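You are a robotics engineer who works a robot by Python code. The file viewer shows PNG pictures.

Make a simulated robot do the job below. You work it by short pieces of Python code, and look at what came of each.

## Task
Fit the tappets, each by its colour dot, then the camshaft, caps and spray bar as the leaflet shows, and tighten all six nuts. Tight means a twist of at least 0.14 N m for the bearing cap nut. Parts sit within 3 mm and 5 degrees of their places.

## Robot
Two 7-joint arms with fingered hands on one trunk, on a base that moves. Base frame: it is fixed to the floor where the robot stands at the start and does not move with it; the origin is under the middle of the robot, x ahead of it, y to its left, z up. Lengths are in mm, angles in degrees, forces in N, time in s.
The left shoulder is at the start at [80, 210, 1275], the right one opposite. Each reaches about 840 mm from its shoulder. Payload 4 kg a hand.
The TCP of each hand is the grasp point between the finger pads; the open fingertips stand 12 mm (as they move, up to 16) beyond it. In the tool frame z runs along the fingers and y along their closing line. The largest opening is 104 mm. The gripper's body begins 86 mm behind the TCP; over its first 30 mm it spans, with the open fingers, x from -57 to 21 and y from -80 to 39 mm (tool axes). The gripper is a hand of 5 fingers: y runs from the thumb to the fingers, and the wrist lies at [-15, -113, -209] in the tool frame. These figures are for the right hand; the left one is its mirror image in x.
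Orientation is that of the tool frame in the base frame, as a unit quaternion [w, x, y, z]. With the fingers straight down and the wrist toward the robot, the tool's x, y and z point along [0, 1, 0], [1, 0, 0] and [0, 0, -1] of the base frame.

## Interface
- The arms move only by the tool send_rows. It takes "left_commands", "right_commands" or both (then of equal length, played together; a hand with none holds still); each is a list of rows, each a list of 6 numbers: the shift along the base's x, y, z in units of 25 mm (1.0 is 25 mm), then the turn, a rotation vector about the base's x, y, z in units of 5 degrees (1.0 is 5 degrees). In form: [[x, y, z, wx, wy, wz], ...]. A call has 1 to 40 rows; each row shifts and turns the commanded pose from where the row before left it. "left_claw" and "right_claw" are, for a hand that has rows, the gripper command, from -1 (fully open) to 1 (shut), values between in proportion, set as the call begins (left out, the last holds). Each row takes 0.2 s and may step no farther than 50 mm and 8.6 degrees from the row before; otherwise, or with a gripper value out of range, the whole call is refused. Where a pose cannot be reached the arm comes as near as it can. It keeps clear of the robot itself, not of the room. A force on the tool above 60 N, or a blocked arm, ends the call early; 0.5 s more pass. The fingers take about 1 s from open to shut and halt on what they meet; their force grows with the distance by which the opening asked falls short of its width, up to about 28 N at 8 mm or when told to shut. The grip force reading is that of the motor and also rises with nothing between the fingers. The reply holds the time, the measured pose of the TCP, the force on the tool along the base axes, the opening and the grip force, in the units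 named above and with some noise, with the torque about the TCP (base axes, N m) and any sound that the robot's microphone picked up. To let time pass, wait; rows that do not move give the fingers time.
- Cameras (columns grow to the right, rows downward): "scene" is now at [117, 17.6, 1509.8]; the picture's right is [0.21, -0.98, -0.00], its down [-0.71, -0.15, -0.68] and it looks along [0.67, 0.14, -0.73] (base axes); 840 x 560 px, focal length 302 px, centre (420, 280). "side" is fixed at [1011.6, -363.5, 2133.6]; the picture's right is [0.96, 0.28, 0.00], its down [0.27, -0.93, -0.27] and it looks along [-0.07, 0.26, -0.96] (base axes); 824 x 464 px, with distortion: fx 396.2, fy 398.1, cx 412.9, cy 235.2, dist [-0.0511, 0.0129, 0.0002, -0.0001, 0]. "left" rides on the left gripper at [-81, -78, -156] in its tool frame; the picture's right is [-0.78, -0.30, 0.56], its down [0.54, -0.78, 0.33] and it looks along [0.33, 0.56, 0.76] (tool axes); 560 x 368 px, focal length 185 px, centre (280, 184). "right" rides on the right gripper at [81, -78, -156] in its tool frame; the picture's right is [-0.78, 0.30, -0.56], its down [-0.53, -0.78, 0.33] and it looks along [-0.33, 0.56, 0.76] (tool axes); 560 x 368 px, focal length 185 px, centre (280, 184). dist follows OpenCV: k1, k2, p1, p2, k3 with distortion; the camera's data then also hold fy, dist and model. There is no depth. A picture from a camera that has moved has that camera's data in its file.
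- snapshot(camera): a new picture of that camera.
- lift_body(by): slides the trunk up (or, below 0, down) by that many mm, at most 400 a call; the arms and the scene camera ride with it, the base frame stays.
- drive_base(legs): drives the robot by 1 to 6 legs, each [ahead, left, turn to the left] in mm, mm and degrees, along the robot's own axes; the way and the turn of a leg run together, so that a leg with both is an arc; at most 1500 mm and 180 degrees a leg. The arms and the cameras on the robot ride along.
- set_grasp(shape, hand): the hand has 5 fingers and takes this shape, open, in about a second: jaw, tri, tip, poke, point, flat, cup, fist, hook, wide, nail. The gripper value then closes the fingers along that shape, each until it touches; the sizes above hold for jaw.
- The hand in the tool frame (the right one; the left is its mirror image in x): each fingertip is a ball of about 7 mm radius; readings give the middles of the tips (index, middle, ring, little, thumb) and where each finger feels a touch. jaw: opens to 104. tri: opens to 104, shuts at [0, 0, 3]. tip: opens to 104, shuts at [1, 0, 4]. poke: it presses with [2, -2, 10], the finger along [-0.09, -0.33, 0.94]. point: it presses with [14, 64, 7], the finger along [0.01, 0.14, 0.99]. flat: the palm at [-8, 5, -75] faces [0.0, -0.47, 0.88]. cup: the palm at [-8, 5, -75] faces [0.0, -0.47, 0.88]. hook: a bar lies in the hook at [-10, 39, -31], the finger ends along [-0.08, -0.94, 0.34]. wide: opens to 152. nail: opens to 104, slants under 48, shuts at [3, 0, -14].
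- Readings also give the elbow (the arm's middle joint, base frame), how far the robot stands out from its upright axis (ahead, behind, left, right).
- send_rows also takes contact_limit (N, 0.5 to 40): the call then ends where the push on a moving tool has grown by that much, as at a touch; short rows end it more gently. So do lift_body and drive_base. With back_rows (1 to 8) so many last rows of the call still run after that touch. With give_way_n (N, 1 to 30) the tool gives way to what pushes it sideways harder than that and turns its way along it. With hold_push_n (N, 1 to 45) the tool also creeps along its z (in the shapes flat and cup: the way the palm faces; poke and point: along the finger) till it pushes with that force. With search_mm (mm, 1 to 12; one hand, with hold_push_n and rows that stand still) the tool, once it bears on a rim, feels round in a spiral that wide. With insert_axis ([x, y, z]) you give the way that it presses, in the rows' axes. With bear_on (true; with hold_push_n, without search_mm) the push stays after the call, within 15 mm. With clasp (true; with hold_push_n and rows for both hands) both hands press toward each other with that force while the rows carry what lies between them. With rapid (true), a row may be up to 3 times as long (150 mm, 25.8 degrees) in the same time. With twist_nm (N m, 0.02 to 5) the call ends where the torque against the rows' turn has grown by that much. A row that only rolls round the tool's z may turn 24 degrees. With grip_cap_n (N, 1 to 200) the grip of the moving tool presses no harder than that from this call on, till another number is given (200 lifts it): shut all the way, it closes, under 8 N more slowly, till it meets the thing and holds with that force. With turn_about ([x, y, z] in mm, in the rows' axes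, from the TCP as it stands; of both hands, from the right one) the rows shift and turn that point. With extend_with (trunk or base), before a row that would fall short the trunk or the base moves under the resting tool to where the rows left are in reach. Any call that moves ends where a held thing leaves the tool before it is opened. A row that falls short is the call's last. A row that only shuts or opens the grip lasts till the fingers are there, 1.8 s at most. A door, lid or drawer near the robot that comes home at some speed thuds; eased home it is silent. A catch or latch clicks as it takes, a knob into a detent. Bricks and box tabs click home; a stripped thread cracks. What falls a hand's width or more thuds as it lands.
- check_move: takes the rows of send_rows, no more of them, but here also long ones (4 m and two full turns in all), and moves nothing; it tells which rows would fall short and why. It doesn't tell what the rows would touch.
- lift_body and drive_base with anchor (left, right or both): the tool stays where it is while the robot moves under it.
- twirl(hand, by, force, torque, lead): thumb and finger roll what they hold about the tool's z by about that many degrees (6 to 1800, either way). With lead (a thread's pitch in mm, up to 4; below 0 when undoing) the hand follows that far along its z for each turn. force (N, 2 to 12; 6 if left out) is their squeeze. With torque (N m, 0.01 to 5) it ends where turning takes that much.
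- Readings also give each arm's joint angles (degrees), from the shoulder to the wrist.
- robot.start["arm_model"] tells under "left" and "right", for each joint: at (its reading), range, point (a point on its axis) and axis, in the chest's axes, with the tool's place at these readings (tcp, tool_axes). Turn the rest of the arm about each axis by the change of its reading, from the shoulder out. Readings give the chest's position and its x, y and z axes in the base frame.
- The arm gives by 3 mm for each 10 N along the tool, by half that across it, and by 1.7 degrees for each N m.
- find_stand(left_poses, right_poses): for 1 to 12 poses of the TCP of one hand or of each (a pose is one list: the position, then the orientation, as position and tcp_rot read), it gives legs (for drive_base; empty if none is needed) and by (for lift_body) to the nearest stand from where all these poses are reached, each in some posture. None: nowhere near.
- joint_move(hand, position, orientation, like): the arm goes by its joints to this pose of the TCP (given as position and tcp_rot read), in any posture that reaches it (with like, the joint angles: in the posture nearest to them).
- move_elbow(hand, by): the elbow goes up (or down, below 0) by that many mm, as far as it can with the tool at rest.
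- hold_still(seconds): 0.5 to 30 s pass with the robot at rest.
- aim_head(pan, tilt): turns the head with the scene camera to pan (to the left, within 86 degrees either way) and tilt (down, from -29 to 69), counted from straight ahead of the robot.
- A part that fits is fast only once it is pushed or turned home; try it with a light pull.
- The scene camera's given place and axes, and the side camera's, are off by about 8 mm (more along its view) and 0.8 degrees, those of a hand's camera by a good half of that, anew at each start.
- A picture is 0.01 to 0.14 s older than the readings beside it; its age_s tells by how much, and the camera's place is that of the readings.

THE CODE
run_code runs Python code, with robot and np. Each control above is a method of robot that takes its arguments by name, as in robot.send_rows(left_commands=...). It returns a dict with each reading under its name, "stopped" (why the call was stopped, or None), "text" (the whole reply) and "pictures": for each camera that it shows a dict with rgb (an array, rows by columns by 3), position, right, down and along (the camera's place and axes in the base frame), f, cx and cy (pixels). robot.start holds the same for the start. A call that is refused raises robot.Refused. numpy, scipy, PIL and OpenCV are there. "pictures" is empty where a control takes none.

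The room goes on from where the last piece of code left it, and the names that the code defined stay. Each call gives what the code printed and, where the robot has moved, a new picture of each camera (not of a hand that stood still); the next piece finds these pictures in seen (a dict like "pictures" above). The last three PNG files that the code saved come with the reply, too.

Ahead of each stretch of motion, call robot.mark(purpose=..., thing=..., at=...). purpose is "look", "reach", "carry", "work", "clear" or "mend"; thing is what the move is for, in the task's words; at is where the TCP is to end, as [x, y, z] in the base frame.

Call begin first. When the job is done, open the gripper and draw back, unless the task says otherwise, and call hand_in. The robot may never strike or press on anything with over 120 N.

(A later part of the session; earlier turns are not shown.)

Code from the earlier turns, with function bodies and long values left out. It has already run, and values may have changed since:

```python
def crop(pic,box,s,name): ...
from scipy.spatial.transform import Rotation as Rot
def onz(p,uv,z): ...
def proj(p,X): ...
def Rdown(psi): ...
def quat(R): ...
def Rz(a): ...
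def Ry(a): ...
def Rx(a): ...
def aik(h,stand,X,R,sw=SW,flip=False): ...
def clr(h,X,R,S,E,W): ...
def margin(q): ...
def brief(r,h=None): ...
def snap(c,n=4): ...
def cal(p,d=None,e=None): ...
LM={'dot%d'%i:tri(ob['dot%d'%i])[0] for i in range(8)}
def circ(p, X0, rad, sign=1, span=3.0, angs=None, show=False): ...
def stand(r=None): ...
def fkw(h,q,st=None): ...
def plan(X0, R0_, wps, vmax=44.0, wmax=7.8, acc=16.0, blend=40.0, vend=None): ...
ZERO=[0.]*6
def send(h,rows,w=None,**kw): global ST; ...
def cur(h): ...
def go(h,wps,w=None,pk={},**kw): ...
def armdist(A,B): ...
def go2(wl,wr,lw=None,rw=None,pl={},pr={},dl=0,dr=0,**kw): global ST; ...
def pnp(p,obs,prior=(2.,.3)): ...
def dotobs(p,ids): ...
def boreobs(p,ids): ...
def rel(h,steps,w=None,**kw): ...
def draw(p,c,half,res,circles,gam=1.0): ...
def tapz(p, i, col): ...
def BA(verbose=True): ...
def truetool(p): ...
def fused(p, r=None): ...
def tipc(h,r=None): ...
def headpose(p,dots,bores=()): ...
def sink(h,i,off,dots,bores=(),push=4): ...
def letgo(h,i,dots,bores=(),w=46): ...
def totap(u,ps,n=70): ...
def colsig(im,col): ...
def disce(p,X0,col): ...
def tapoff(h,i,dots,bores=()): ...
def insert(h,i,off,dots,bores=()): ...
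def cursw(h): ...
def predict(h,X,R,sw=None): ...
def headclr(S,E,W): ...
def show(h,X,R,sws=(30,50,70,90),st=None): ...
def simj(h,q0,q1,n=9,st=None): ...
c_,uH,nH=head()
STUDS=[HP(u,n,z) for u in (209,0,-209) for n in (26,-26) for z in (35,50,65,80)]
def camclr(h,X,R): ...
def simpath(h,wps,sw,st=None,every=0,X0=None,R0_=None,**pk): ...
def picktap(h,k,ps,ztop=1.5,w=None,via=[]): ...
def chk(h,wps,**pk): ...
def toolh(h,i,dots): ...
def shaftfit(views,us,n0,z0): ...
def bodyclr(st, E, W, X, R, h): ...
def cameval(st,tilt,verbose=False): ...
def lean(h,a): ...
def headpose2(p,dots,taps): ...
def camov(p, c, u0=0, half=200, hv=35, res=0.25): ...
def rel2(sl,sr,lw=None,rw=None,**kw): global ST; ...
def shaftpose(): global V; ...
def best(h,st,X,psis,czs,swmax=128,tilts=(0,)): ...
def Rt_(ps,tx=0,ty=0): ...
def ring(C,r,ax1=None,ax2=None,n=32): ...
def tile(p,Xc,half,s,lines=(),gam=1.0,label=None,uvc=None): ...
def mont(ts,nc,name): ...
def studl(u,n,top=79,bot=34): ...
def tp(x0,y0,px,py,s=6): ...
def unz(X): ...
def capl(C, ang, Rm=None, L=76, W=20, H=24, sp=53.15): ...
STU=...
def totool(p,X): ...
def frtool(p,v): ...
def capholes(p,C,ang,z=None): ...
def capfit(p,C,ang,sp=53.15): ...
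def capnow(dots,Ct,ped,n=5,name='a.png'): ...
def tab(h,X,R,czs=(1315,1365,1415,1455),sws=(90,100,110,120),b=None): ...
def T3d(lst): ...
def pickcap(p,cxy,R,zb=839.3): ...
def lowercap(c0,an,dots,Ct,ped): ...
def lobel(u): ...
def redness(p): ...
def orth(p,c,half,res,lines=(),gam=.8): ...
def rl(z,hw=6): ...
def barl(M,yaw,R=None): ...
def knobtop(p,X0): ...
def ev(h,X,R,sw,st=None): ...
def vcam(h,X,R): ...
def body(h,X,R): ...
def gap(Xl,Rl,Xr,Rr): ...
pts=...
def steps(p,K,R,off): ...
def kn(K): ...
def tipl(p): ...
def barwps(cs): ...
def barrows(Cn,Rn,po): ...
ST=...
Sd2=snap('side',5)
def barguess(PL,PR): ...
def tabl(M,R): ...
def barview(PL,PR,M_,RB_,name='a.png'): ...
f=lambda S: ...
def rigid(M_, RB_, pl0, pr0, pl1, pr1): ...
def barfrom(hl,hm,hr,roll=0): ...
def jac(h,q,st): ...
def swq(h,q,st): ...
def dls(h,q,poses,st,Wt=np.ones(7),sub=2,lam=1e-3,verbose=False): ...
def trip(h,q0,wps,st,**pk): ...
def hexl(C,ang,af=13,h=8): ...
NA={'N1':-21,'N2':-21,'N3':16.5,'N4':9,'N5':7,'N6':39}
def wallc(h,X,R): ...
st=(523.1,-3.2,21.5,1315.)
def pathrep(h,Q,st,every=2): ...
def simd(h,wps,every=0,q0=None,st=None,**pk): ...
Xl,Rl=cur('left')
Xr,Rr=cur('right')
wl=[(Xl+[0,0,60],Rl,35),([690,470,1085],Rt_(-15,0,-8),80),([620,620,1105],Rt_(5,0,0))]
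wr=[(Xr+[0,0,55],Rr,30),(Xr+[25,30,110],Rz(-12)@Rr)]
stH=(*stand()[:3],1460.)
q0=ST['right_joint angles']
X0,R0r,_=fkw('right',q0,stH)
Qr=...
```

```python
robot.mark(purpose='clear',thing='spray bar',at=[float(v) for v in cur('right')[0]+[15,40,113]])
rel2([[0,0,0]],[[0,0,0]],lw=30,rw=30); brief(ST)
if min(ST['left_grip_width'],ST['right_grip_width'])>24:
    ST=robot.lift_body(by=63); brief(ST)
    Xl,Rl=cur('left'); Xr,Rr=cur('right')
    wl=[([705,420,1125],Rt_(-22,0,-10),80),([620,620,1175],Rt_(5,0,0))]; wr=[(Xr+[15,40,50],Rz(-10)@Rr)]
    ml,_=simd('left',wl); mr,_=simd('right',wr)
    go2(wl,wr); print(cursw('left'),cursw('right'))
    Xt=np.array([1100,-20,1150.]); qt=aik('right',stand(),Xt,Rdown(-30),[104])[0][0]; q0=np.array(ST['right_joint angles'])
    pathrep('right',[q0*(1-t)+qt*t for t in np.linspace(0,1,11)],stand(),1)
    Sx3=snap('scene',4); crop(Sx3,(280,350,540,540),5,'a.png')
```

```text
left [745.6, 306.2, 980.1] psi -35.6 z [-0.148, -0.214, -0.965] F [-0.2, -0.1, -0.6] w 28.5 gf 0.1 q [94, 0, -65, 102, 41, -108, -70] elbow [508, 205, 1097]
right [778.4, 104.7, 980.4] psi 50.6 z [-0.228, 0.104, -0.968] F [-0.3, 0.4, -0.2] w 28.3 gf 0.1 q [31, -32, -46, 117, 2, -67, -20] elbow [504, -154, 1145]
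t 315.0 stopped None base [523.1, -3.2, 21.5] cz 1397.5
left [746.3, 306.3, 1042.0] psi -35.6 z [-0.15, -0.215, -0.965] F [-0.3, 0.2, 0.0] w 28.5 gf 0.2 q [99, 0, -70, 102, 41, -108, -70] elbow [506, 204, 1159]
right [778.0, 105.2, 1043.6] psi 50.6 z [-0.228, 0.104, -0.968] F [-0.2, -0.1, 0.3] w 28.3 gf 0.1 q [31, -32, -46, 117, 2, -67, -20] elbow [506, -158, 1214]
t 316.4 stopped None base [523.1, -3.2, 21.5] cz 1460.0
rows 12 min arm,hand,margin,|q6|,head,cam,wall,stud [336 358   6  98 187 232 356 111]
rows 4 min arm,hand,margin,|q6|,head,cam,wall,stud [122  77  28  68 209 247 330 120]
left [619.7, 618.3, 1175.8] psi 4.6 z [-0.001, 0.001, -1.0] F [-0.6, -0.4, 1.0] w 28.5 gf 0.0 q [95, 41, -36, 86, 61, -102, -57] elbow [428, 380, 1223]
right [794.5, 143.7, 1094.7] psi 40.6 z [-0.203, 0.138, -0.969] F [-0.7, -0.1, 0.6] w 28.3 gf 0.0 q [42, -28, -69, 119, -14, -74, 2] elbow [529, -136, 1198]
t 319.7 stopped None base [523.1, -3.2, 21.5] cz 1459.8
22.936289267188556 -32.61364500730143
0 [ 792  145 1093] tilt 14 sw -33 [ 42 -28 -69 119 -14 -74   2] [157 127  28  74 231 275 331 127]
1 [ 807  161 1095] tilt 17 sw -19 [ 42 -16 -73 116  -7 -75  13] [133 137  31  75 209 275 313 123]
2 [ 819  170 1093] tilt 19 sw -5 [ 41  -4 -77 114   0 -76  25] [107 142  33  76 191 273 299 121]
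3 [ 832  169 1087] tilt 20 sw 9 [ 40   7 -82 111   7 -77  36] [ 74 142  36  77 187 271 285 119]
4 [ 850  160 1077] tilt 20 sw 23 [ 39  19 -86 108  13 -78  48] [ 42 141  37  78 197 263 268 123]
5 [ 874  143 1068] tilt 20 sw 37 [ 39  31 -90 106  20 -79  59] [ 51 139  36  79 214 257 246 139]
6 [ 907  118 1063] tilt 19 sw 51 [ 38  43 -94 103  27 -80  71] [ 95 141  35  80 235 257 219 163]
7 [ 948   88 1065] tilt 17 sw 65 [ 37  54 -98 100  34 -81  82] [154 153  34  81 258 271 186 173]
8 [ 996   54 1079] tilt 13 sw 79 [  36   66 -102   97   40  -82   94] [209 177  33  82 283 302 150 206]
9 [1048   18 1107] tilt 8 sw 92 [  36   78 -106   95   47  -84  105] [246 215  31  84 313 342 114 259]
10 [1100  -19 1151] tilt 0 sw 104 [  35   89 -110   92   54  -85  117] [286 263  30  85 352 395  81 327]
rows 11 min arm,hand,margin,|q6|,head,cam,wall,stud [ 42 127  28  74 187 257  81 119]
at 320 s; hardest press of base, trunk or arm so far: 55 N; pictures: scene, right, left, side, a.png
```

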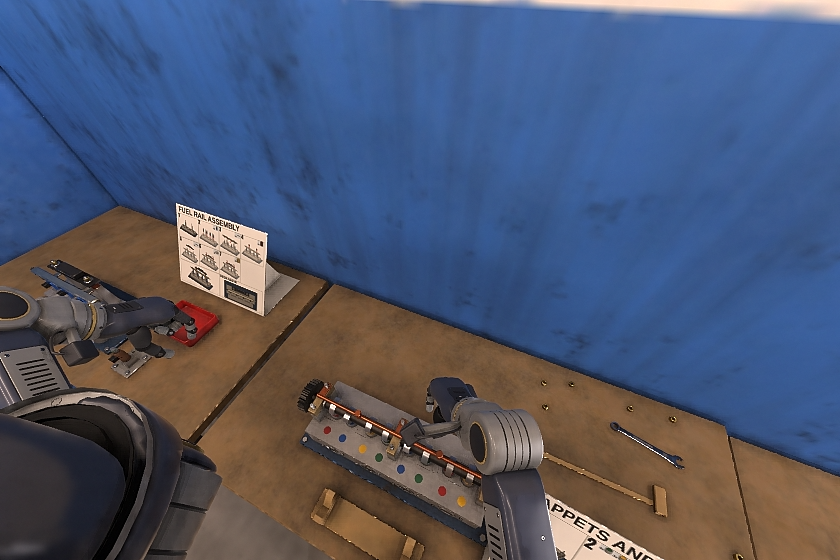

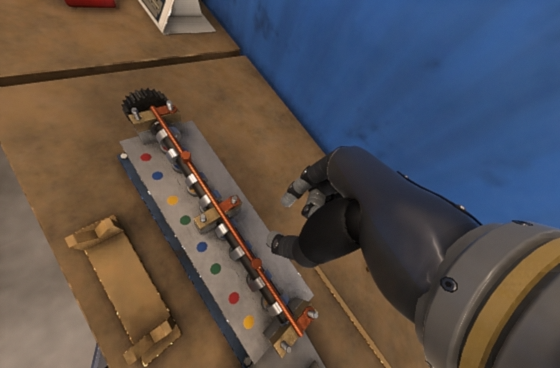

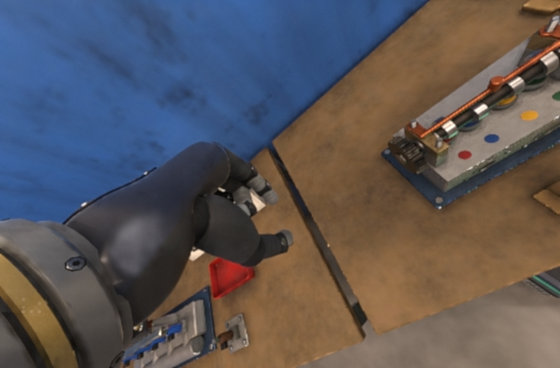

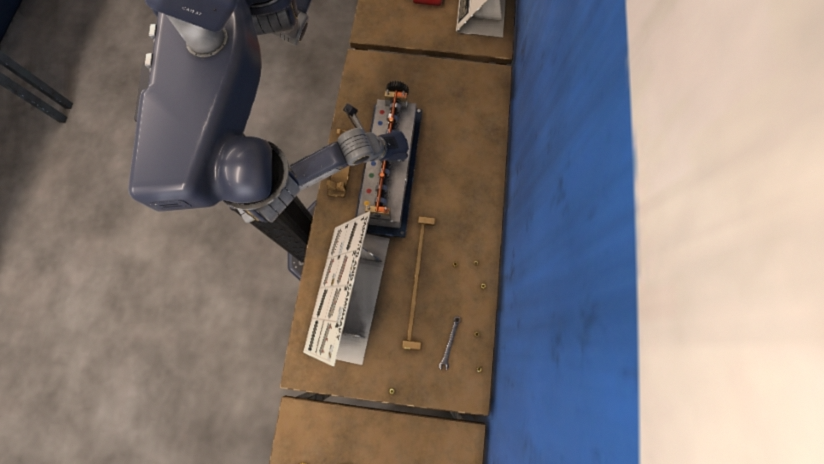

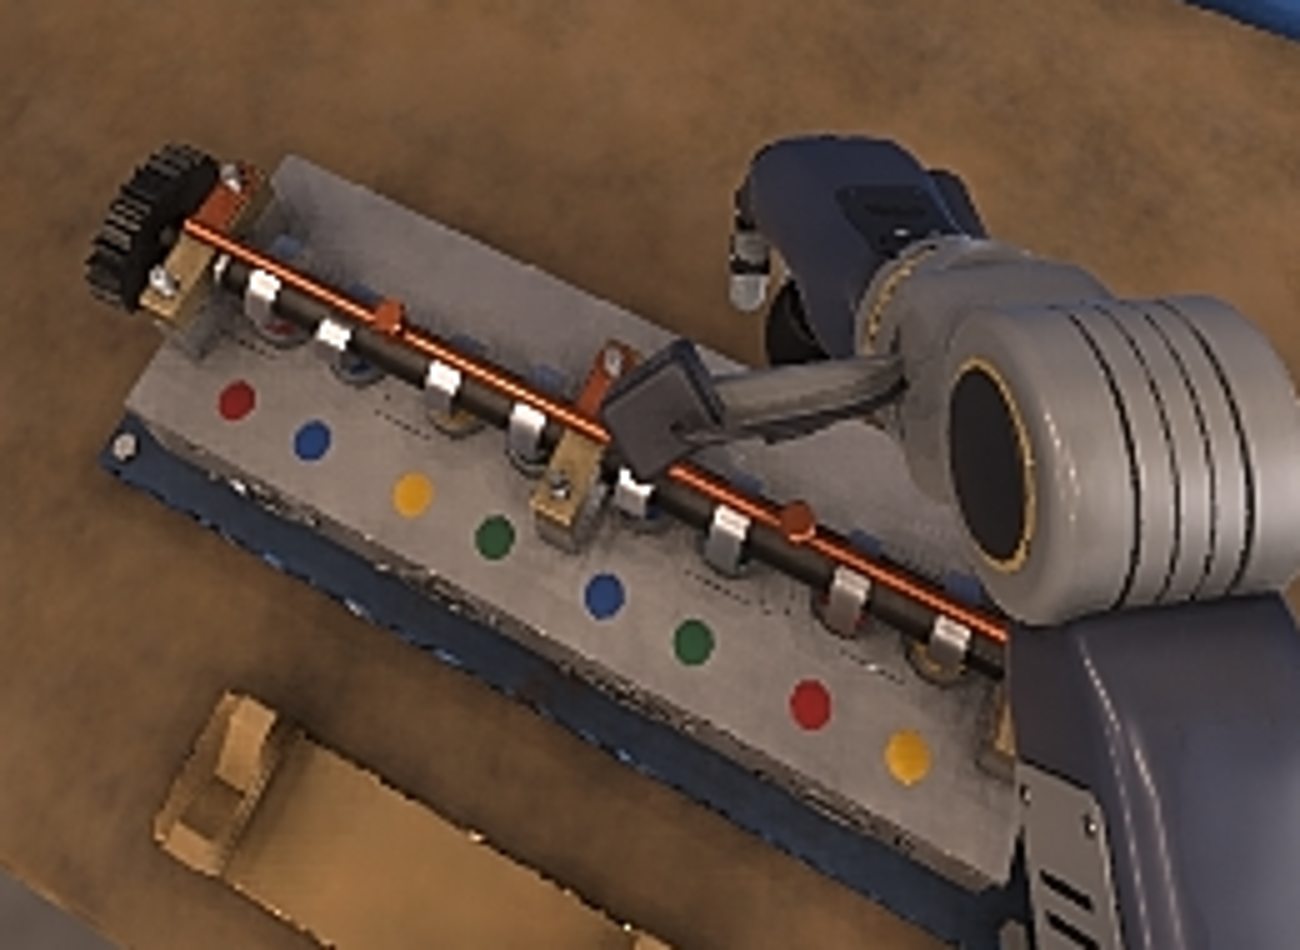

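```python
Xt=np.array([1130,-75,1105.]); RN=Rdown(-40); qt=aik('right',stand(),Xt,RN,[104])[0][0]; q0=np.array(ST['right_joint angles'])
m=pathrep('right',[q0*(1-t)+qt*t for t in np.linspace(0,1,21)],stand(),0); print(np.round(qt),quat(RN))
if m[0]>=33:
    robot.mark(purpose='reach',thing='bearing cap nut',at=[1183.,-112.,825.])
    ST=robot.joint_move(hand='right',position=[float(v) for v in Xt],orientation=[float(v) for v in quat(RN)],like=[float(v) for v in qt]); brief(ST,'right'); print(cursw('right'),[l for l in ST['text'].split('\n') if 'lean' in l])
    if not ST['stopped'] and cursw('right')>90:
        ST=robot.lift_body(by=-145); brief(ST); print(cursw('right'))
        ST=robot.set_grasp(shape='nail',hand='right'); brief(ST,'right'); print(ST['right_fingertips'])
        KN0=fused(snap('right',4))
```

```text
rows 21 min arm,hand,margin,|q6|,head,cam,wall,stud [ 41 124  28  74 181 229  66 104]
[  39.   84. -114.   84.   51.  -81.  119.] [np.float64(0.0), np.float64(0.9063077870366499), np.float64(0.4226182617406995), np.float64(0.0)]
right [1129.4, -74.6, 1105.5] psi -40.1 z [-0.001, 0.002, -1.0] F [-0.1, -0.2, -0.2] w 28.3 gf 0.0 q [40, 80, -110, 84, 47, -84, 117] elbow [946, -285, 1414]
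t 324.8 stopped None base [523.1, -3.2, 21.5] cz 1460.7
98.58051218313618 []
left [619.6, 618.5, 1030.6] psi 4.6 z [-0.003, 0.003, -1.0] F [-0.7, -0.1, -0.1] w 28.5 gf 0.1 q [95, 41, -36, 86, 61, -102, -57] elbow [428, 379, 1076]
right [1129.7, -74.8, 960.7] psi -40.1 z [-0.001, 0.002, -1.0] F [0.1, -0.5, 0.1] w 28.3 gf 0.0 q [40, 81, -110, 84, 47, -84, 117] elbow [950, -287, 1271]
t 327.1 stopped None base [523.1, -3.2, 21.5] cz 1316.1
98.65231303417224
right [1129.6, -74.5, 960.3] psi -40.1 z [-0.001, 0.002, -1.0] F [0.5, 0.1, 0.2] w 93.4 gf 0.1 q [40, 81, -110, 84, 47, -84, 117] elbow [950, -287, 1271]
t 328.0 stopped None base [523.1, -3.2, 21.5] cz 1316.1
[[0.1, 57.6, 2.1], [-8.1, -4.0, -47.0], [-25.5, -6.7, -54.9], [-35.9, -9.6, -60.9], [0.0, -57.8, 0.5]]
at 328 s; hardest press of base, trunk or arm so far: 55 N; pictures: scene, right, left, side
```

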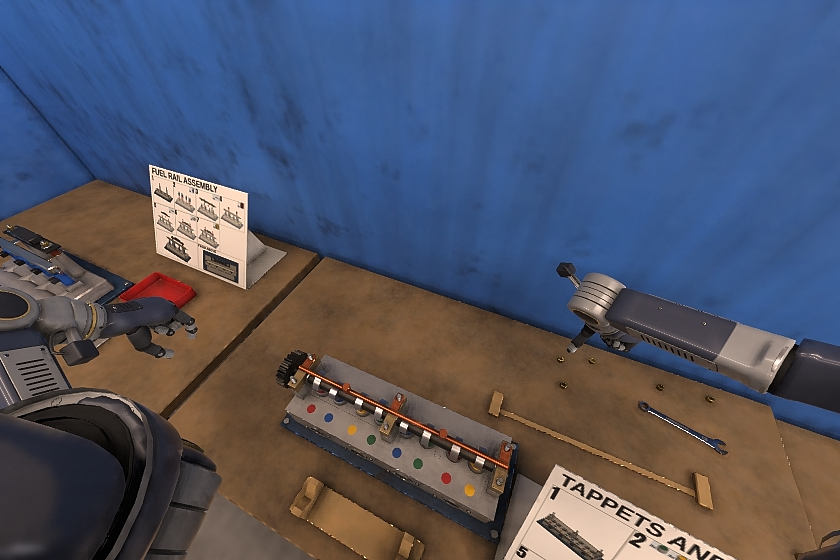

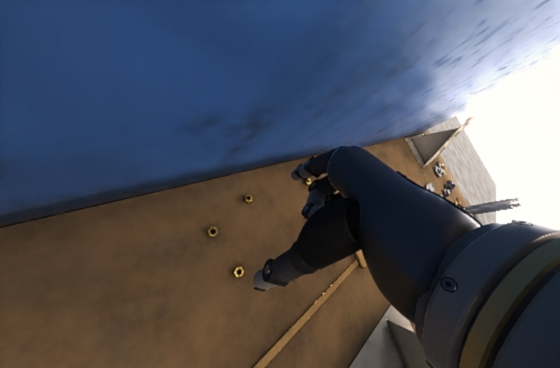

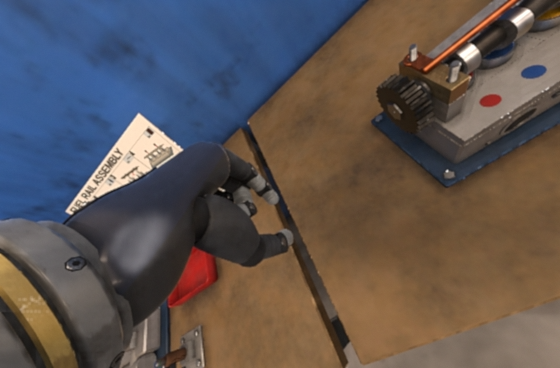

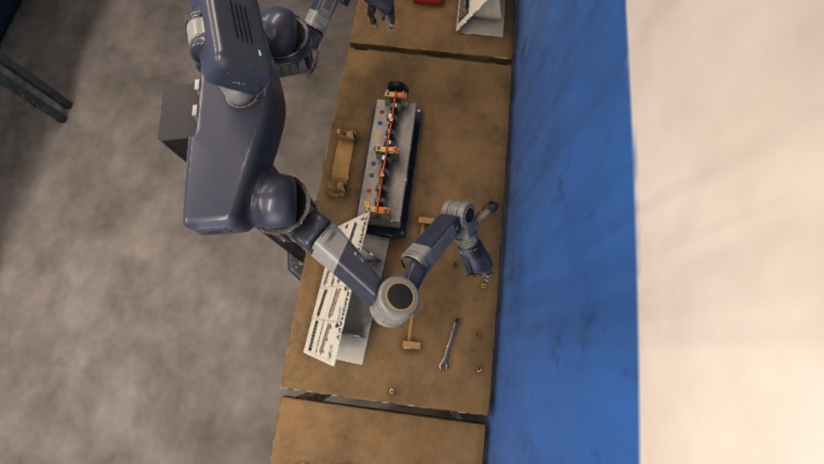

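```python
def edgepts(p,xs=None,ys=None,rng=None,f=None):
    g=f(p['rgb'].astype(float)); out=[]
    for v in (xs if xs is not None else ys):
        line=g[rng(v)[0]:rng(v)[1],v] if xs is not None else g[v,rng(v)[0]:rng(v)[1]]
        d=np.abs(np.gradient(line)); i=d.argmax(); w=d[max(i-2,0):i+3]; c=rng(v)[0]+(w*np.arange(max(i-2,0),max(i-2,0)+len(w))).sum()/w.sum()
        out.append((v,c) if xs is not None else (c,v))
    return out
bl=lambda w:(w[...,2]-w[...,0])
e=edgepts(KN0,xs=range(20,280,40),rng=lambda x:(140,250),f=bl); print('table edge',[round(onz(cal(KN0),uv,821)@nH,1) for uv in e])
es=edgepts(Sd2,ys=range(60,420,60),rng=lambda y:(610,660),f=bl); ec=edgepts(Sx3,xs=range(480,830,60),rng=lambda x:(0,40),f=bl)
for z in (1700,1750,1800,1850,1900): print(z,np.round([onz(cal(Sd2),uv,z)@nH for uv in es]),np.round([onz(cal(Sx3),uv,z)@nH for uv in ec]))
def nutfit(p,X0):
    # dark bore on the top face
    return circ(p,X0,3.6,1,1.6)
ims=[]
for n in ('N1','N2','N3'):
    o=nutfit(KN0,[*LM[n][:2],829]); print(n,np.round(o[2],1),round(o[1],1)); ims.append(orth(KN0,o[2],21,0.1,hexl(o[2],NA[n]),.6))
mont(ims,3,'a.png'); crop(KN0,(150,130,400,300),5,'b.png')
```

```text
table edge [np.float64(1200.5), np.float64(1200.8), np.float64(1200.5), np.float64(1201.2), np.float64(1201.2), np.float64(1201.4), np.float64(1201.5)]
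1700 [1179. 1179. 1180. 1179. 1179. 1179.] [546. 544. 546. 549. 546. 540.]
1750 [1151. 1151. 1152. 1151. 1151. 1151.] [-26. -37. -21.   2. -27. -71.]
1800 [1123. 1123. 1124. 1123. 1123. 1123.] [-597. -618. -588. -544. -600. -682.]
1850 [1095. 1095. 1096. 1095. 1095. 1095.] [-1169. -1199. -1156. -1091. -1173. -1294.]
1900 [1067. 1068. 1068. 1067. 1067. 1067.] [-1740. -1780. -1723. -1638. -1746. -1905.]
N1 [1075.3  -67.2  829. ] 3.8
N2 [1141.3  -42.2  829. ] 4.0
N3 [1182.6 -111.6  829. ] 3.6
at 328 s; hardest press of base, trunk or arm so far: 55 N; pictures: a.png, b.png
```

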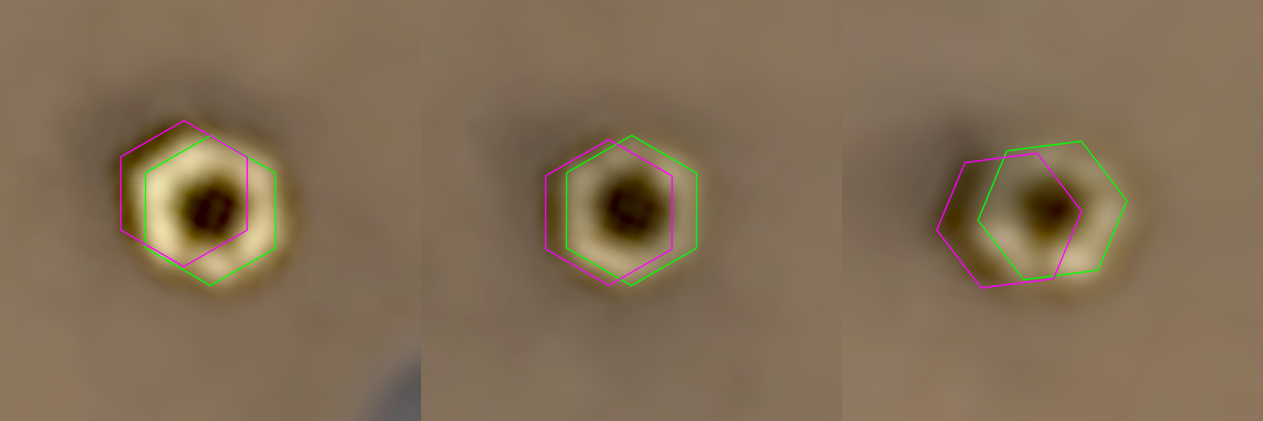

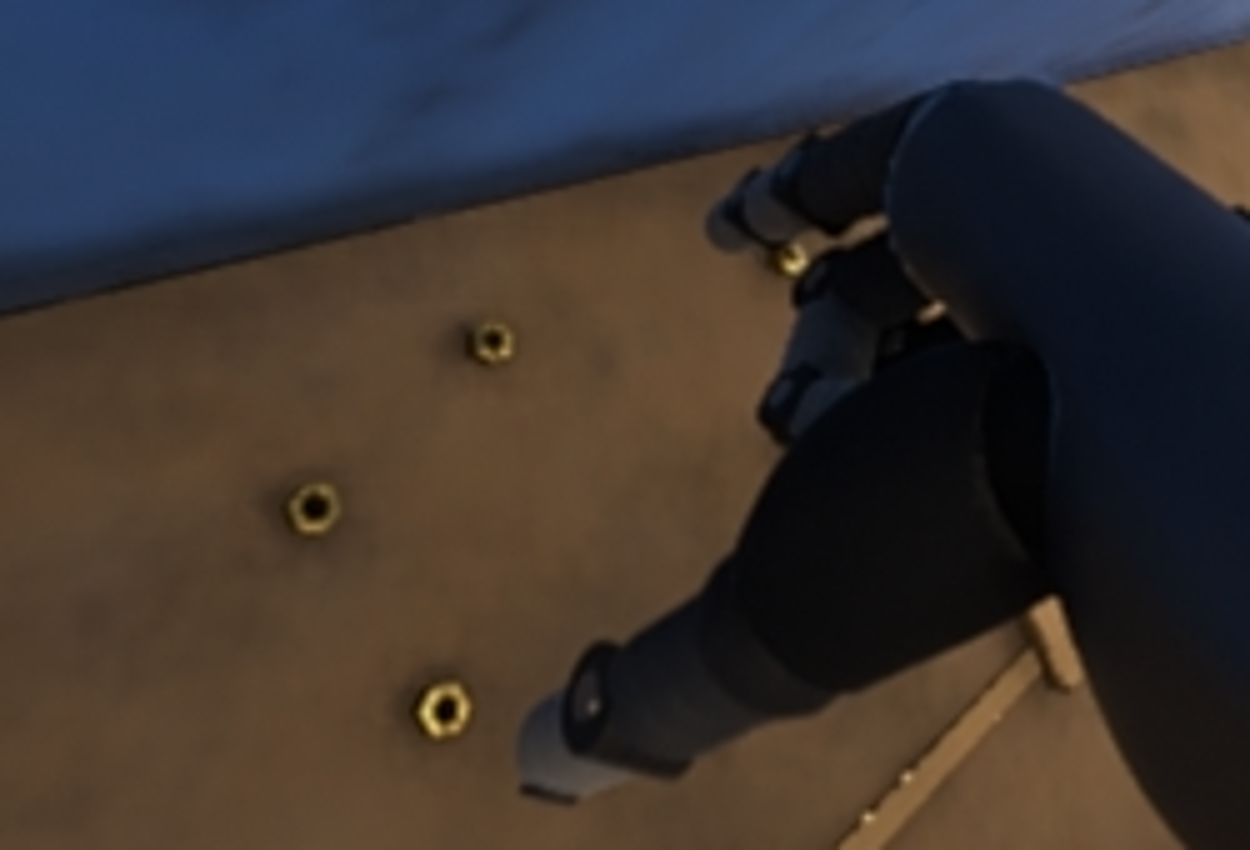

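```python
LM['N1']=np.array([1075.1,-66.8,829]); LM['N2']=np.array([1141.2,-42.2,829]); LM['N3']=np.array([1182.6,-111.6,829])
RN=Rdown(-43.5); Xh=LM['N3']+[0,0,28]
wps=[(Xh+[0,0,32],RN,22),(Xh,RN)]
simd('right',wps)
go('right',wps,w=23,grip_cap_n=5); print(cursw('right'),ST['right_fingertips'])
KN=fused(snap('right',5)); o=nutfit(KN,LM['N3']); print(o)
mont([tile(KN,LM['N3']+[0,0,20],48,7,[],.55),orth(KN,o[2],21,0.0625,hexl(o[2],NA['N3']),.6)[:672,:672]],2,'a.png')
```

```text
rows 6 min arm,hand,margin,|q6|,head,cam,wall,stud [103 199  32  68 219 304  15 325]
right [1181.1, -114.4, 856.4] psi -43.4 z [0.005, -0.002, -1.0] F [0.2, 0.3, -0.1] w 25.0 gf 2.8 q [36, 69, -115, 60, 42, -68, 113] elbow [941, -262, 1216]
t 332.2 stopped None base [523.1, -3.2, 21.5] cz 1317.2
100.75580187410411 [[2.1, 18.6, -14.7], [-9.1, -4.3, -48.0], [-25.5, -6.7, -54.9], [-36.0, -7.6, -61.8], [1.9, -20.3, -15.3]]
(array([267.59654732, 221.79561356]), np.float64(3.9223481232797983), array([1180.88010182, -111.91280331,  829.        ]), np.float64(0.09898068763329038), np.int64(72))
at 332 s; hardest press of base, trunk or arm so far: 55 N; pictures: scene, right, side, a.png
```

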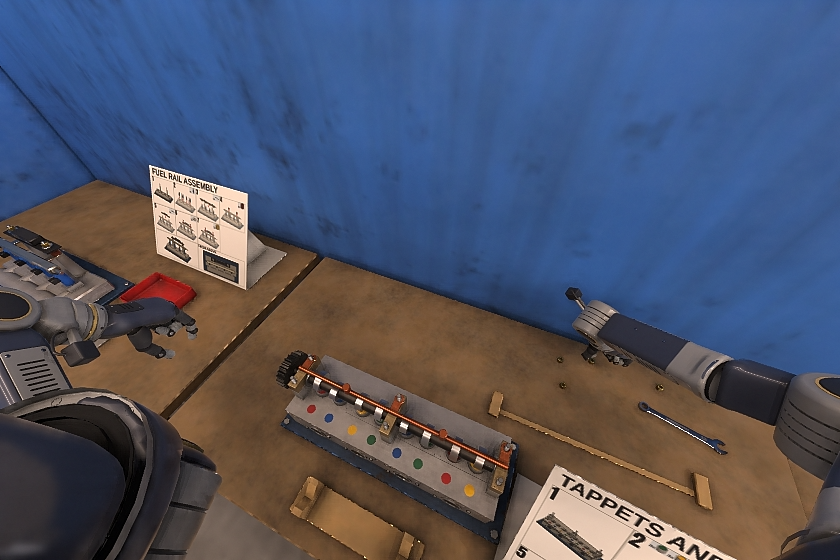

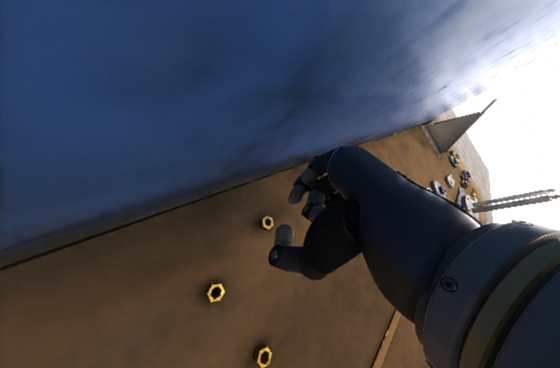

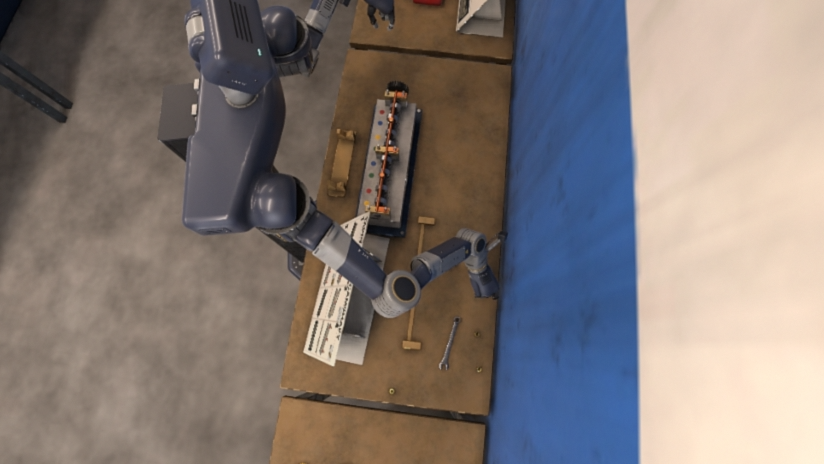

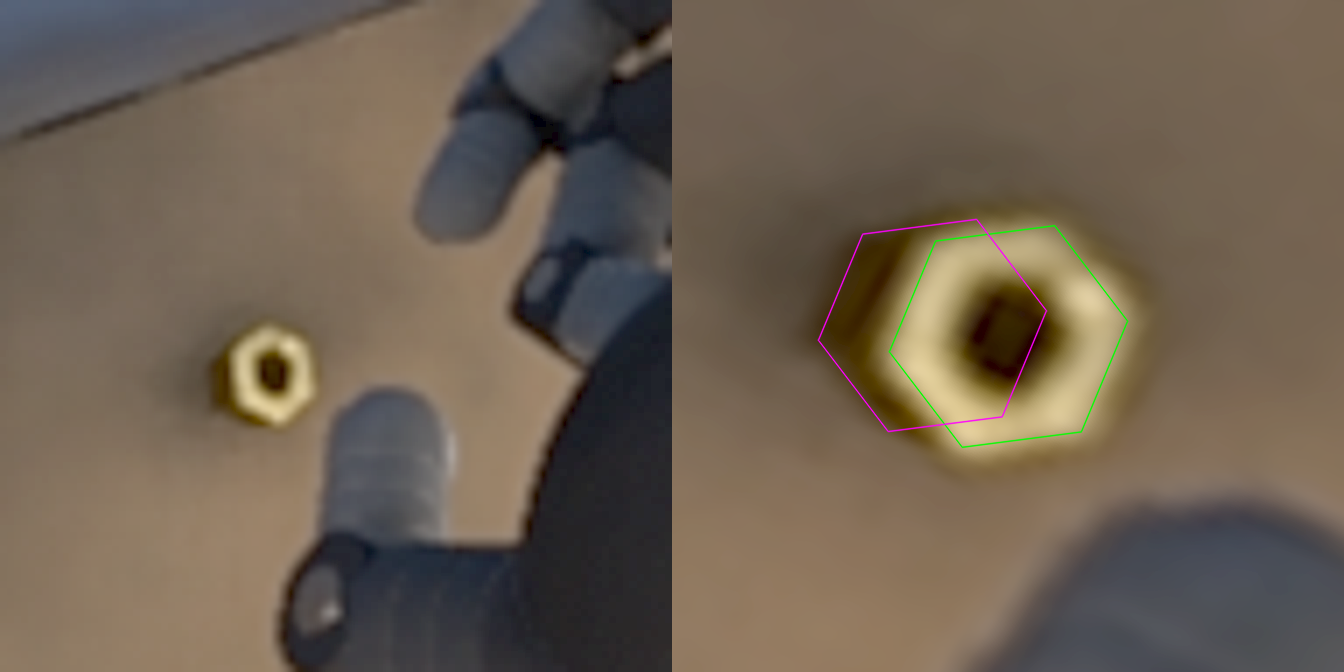

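```python
def nailoff(h): return np.array([2.3*(1 if h=='right' else -1),-.6,-15.])
def nutdown(h,p,C,R,ztip=832.):
    Xg=np.array([C[0],C[1],ztip])-R@nailoff(h); Xn,Rn=truetool(p); d=Xg-Xn
    dr=np.degrees(Rot.from_matrix(R@Rn.T).as_rotvec()); print(np.round(d,1),np.round(dr,2))
    rel(h,[[d[0]*.7,d[1]*.7,d[2]*.3,*(dr*.7)],[d[0]*.3,d[1]*.3,d[2]*.35,*(dr*.3)],[0,0,d[2]*.25],[0,0,d[2]*.1]]); brief(ST,h)
    send(h,[ZERO]*6,hold_push_n=3); brief(ST,h); print([ST[h+'_fingertips'][i] for i in (0,4)],ST.get(h+'_touch'))
RN=Rdown(-42)
nutdown('right',KN,o[2],RN)
GN=fused(snap('right',5)); print(np.round(totool(GN,o[2]),1))
mont([tile(GN,o[2],48,7,[],.55),orth(GN,o[2],21,0.0625,hexl(o[2],19)+tipl(GN),.6)[:672,:672]],2,'a.png')
```

```text
[ -1.6   0.1 -38. ] [ 0.14 -0.04  1.43]
right [1180.0, -111.8, 818.6] psi -41.9 z [0.001, -0.006, -1.0] F [-0.2, -1.1, -0.3] w 23.6 gf 0.0 q [34, 64, -115, 53, 40, -64, 113] elbow [936, -246, 1193]
t 333.4 stopped None base [523.1, -3.2, 21.5] cz 1317.2
right [1180.8, -112.2, 813.3] psi -41.9 z [0.002, -0.005, -1.0] F [-0.3, -0.5, 2.2] w 23.8 gf 0.0 q [33, 64, -115, 52, 39, -63, 113] elbow [934, -244, 1189]
t 334.9 stopped None base [523.1, -3.2, 21.5] cz 1317.3
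[[3.2, 17.8, -13.6], [1.9, -18.8, -15.1]] [[5.9, 13.2, -7.0], None, None, None, [2.2, -19.4, -8.3]]
[ -0.1   0.  -16.4]
at 335 s; hardest press of base, trunk or arm so far: 55 N; pictures: scene, right, side, a.png
```

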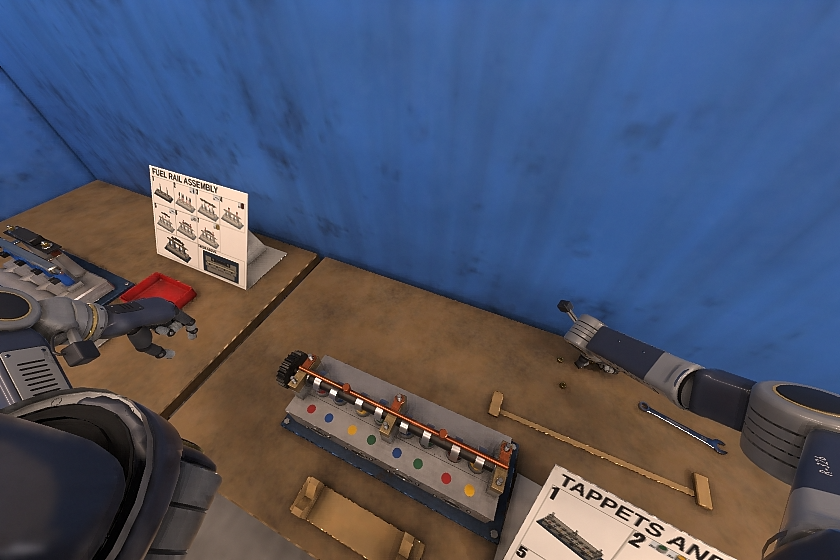

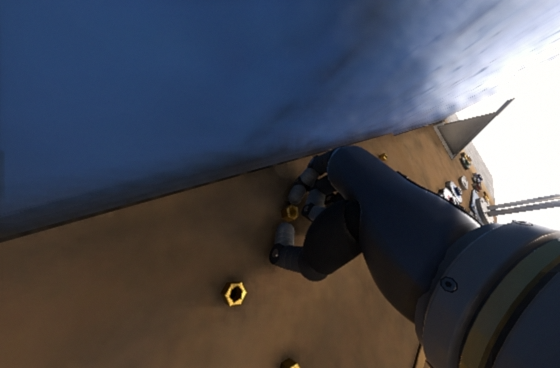

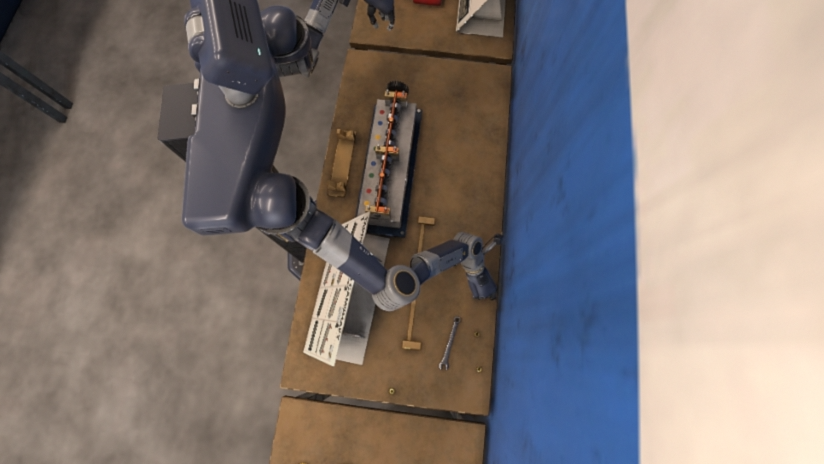

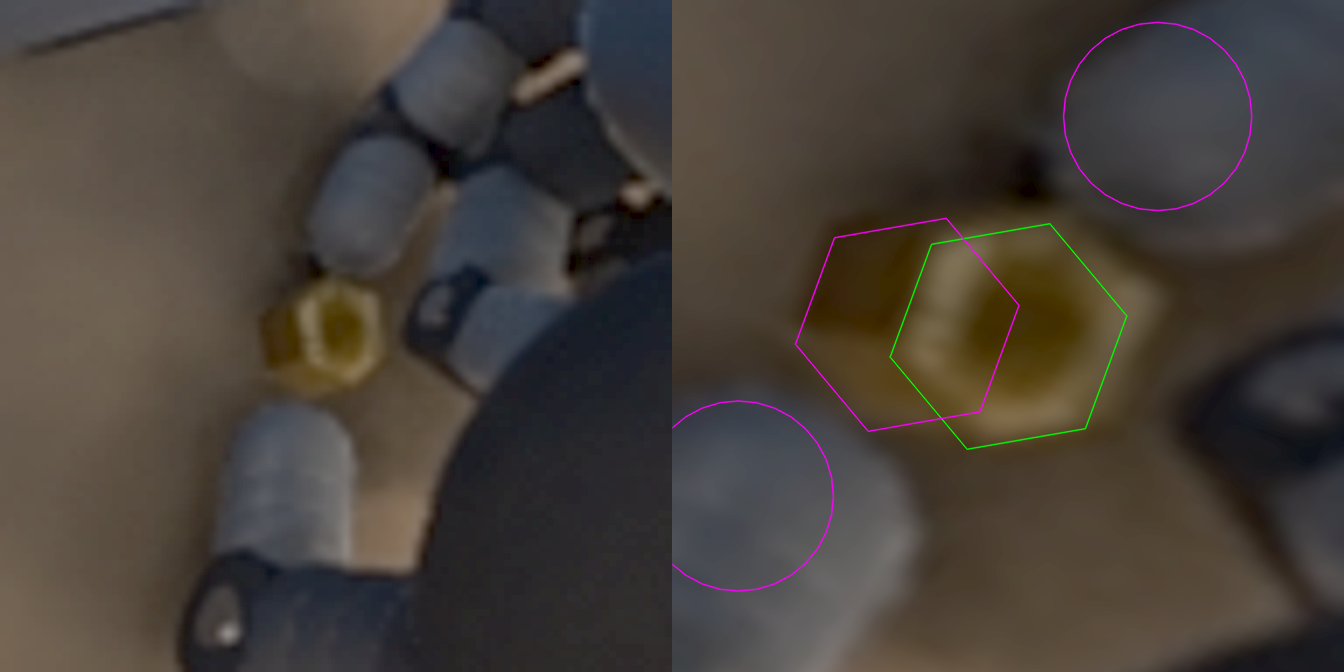

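```python
d=-1.0*RN[:,0]
rel('right',[[d[0],d[1],0],[0,0,0]],w=0,grip_cap_n=5,hold_push_n=3); brief(ST,'right'); print([ST['right_fingertips'][i] for i in (0,4)],ST.get('right_touch'))
GN1=fused(snap('right',4))
if 7<ST['right_grip_width']<17 and ST['right_gripper_force']>3:
    robot.mark(purpose='carry',thing='bearing cap nut',at=[float(v) for v in STU['Mr']])
    rel('right',[[0,0,5],[0,0,8],[0,0,8]]); brief(ST,'right'); print([ST['right_fingertips'][i] for i in (0,4)],ST.get('right_touch'))
GN2=fused(snap('right',5))
mont([tile(p,frtool(p,[2,0,-13]),28,12,[],.5) for p in (GN1,GN2)],2,'a.png')
```

```text
right [1180.6, -112.9, 813.0] psi -42.1 z [0.004, -0.005, -1.0] F [0.4, -0.6, 4.3] w 11.0 gf 4.9 q [34, 64, -115, 52, 39, -63, 113] elbow [936, -245, 1188]
t 335.8 stopped None base [523.1, -3.2, 21.5] cz 1317.3
[[3.3, 12.3, -13.3], [1.7, -13.3, -15.5]] [[5.8, 10.1, -9.2], None, None, None, [2.2, -9.2, -11.8]]
right [1180.2, -111.2, 832.9] psi -42.1 z [-0.004, 0.0, -1.0] F [-0.1, -0.3, 0.9] w 10.2 gf 4.9 q [35, 66, -114, 56, 40, -66, 112] elbow [938, -257, 1198]
t 336.9 stopped None base [523.1, -3.2, 21.5] cz 1317.2
[[3.8, 11.2, -13.7], [2.4, -12.4, -16.4]] [[1.4, 6.1, -13.2], None, None, None, [2.9, -6.9, -14.9]]
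at 337 s; hardest press of base, trunk or arm so far: 55 N; pictures: scene, right, side, a.png
```

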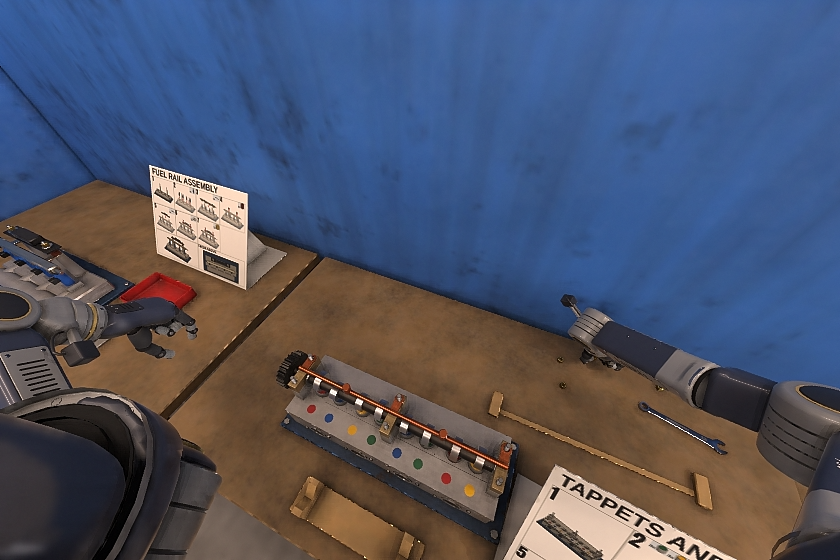

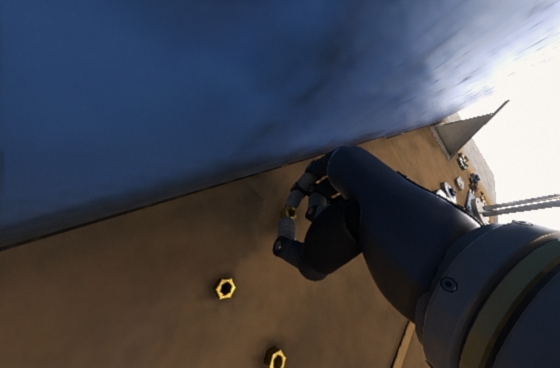

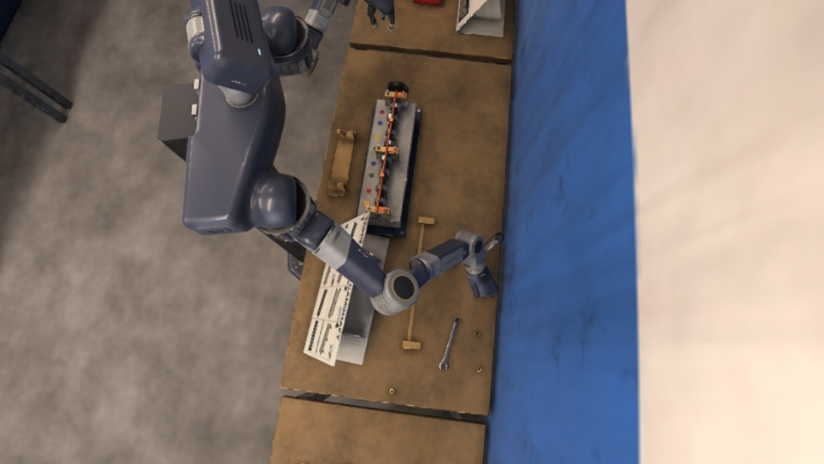

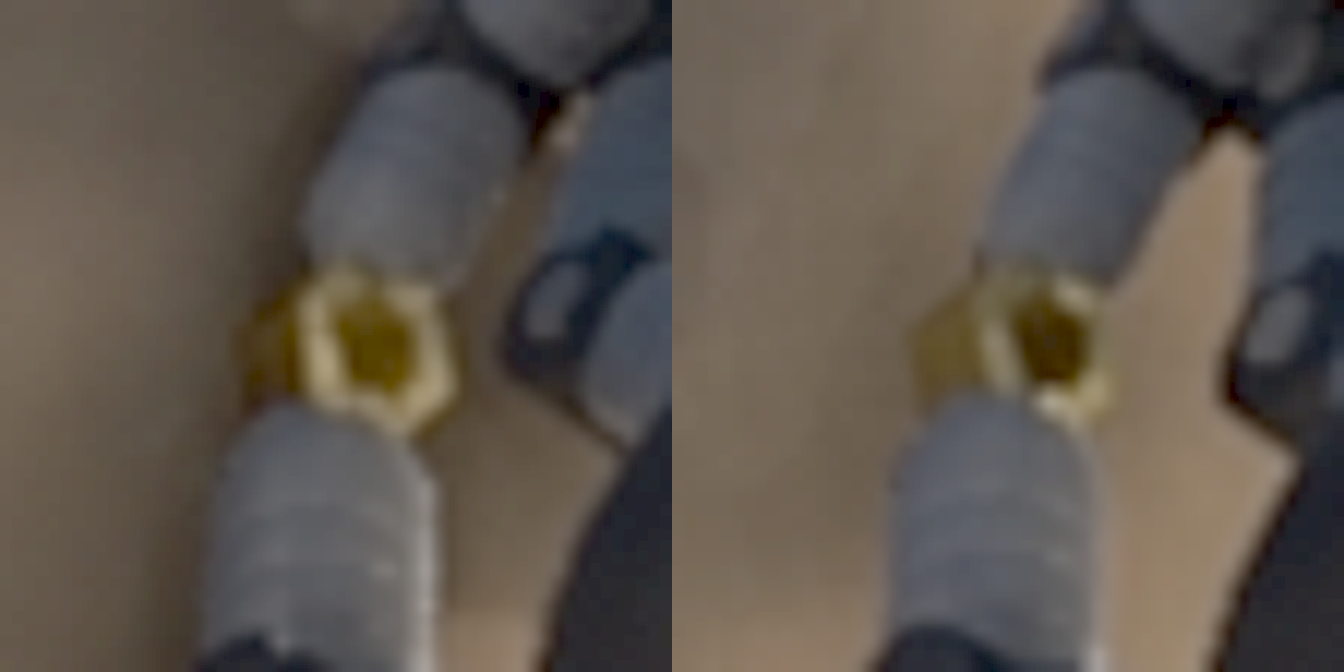

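```python
NT=np.array([2.2,-.4,-17.2])  # top centre of the nut in the tool frame
def hover(k,R,gap=7,NT=NT): return STU[k]+[0,0,gap+9.3]-R@NT
X,R=cur('right'); RP=Rdown(65); Xh=hover('Mr',RP)
wps=[(X+[-14,4,60],R,50),([990,85,1005],Rdown(-5),110),(Xh+[0,0,32]+25*nH,Rdown(58),30),(Xh+[0,0,14],RP,10),(Xh,RP)]
m,Q=simd('right',wps,2); chk('right',wps)
v=vcam('right',Xh,RP); print({k:np.round(proj(v,x)[0]).astype(int).tolist() for k,x in pts.items()})
```

```text
0 [1178 -108  844] tilt 0 sw 99 [  36   67 -114   59   40  -67  113] [ 94 235  33  67 209 321  23 388]
2 [1150  -90  901] tilt 0 sw 98 [  40   73 -113   74   41  -76  114] [116 205  34  76 206 299  47 347]
4 [1098  -33  936] tilt 0 sw 96 [  38   76 -112   89   40  -81  115] [129 156  34  81 174 250  84 282]
6 [1046   24  969] tilt 0 sw 95 [  33   79 -110   98   41  -86  115] [124 132  29  86 166 229 121 227]
8 [991  80 997] tilt 0 sw 94 [  25   81 -108  105   42  -89  113] [120 125  26  89 177 191 161 188]
10 [ 943  119 1008] tilt 0 sw 94 [  20   83 -107  109   41  -86  108] [118 122  29  86 183 169 197 170]
12 [ 901  150 1010] tilt 0 sw 95 [  15   83 -108  112   39  -81  102] [116 124  34  81 186 163 231 133]
14 [ 859  181 1012] tilt 0 sw 95 [  11   84 -108  112   39  -75   94] [120 135  35  75 191 164 268  84]
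16 [ 817  210 1013] tilt 0 sw 96 [   6   85 -108  111   40  -68   85] [127 151  36  68 196 169 307  42]
18 [789 210 990] tilt 0 sw 96 [   4   82 -112  111   35  -63   83] [108 138  35  63 176 154 337   6]
19 [789 210 983] tilt 0 sw 96 [   4   81 -113  111   34  -62   83] [102 134  34  62 170 147 337   3]
rows 20 min arm,hand,margin,|q6|,head,cam,wall,stud [ 94 121  26  62 166 147  23   3]
every row is in reach
{'holeM': [279, 216], 'holeL': [249, 59], 'holeR': [337, 515], 'd0': [179, 109], 'd1': [180, 137], 'd2': [182, 177], 'd3': [184, 213], 'd4': [187, 265], 'd5': [189, 311], 'd6': [193, 380], 'd7': [196, 444]}
at 337 s; hardest press of base, trunk or arm so far: 55 N; pictures: scene, side
```

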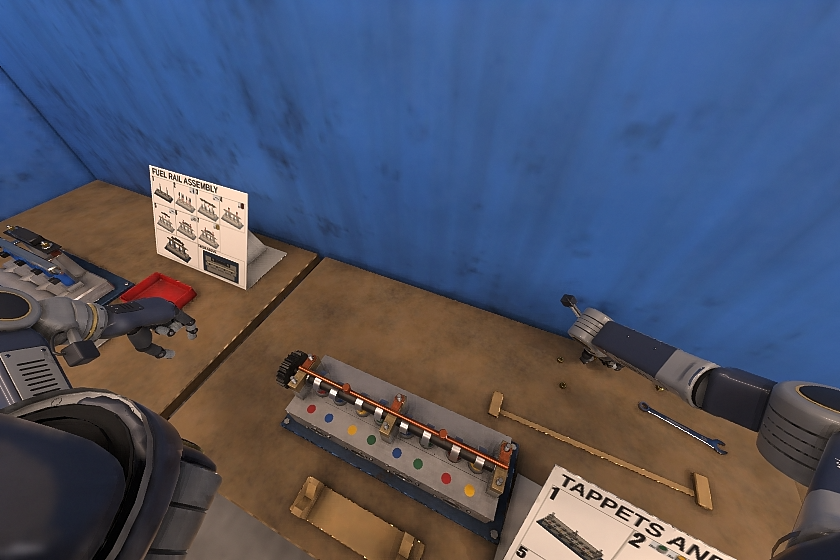

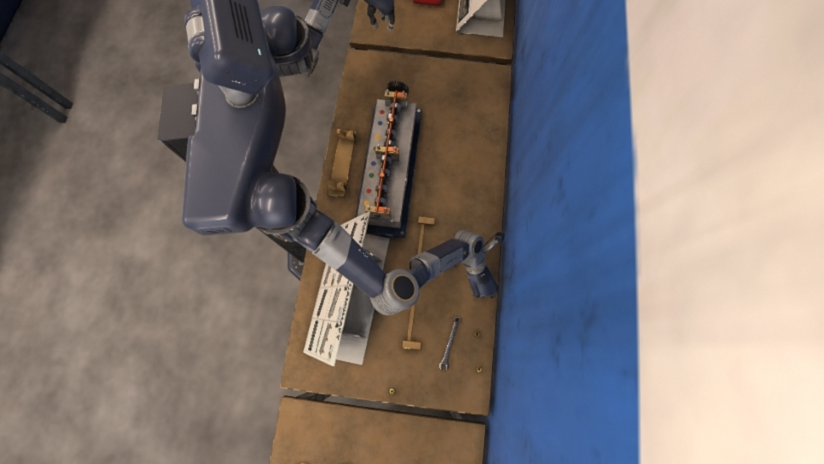

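```python
go('right',wps); print(cursw('right'),[ST['right_fingertips'][i] for i in (0,4)],ST.get('right_touch'))
U1=snap('right',6); print(headpose(U1,[0,1,2,3,4,5]))
def nutl(p,NT,ang=0,h=9.3,tilt=(0,0)):
    Xt,Rt=truetool(p); Rn=Rt@Rx(tilt[0])@Ry(tilt[1])@Rz(ang); C=Xt+Rt@np.array(NT); t=np.radians(60*np.arange(7)); P=C+7.5*(np.cos(t)[:,None]*Rn[:,0]+np.sin(t)[:,None]*Rn[:,1])
    return [P,(P+h*Rn[:,2],(255,0,255)),ring(C,3.6,Rn[:,0],Rn[:,1])]
def studl2(k): return [(ring(STU[k],4),(255,255,0))]
print(unz(frtool(U1,NT)),unz(STU['Mr']))
mont([tile(U1,frtool(U1,[2,0,-8]),28,12,L,.6) for L in ([],nutl(U1,NT)+studl2('Mr'))],2,'a.png')
```

```text
right [787.6, 209.0, 981.4] psi 65.3 z [-0.007, 0.006, -1.0] F [0.1, 0.1, 0.0] w 10.1 gf 5.1 q [4, 81, -113, 111, 34, -62, 83] elbow [962, -102, 1277]
t 341.3 stopped None base [523.1, -3.2, 21.5] cz 1313.5
95.9502257444189 [[3.8, 11.2, -13.7], [2.4, -12.4, -16.4]] [[3.2, 6.1, -12.1], None, None, None, [3.1, -7.0, -14.4]]
(array([ 0.32,  0.92,  0.54, -0.01,  0.09,  0.12]), 0.03)
[-1.32 25.37 93.36] [-0.15 26.35 79.  ]
at 341 s; hardest press of base, trunk or arm so far: 55 N; pictures: scene, right, side, a.png
```

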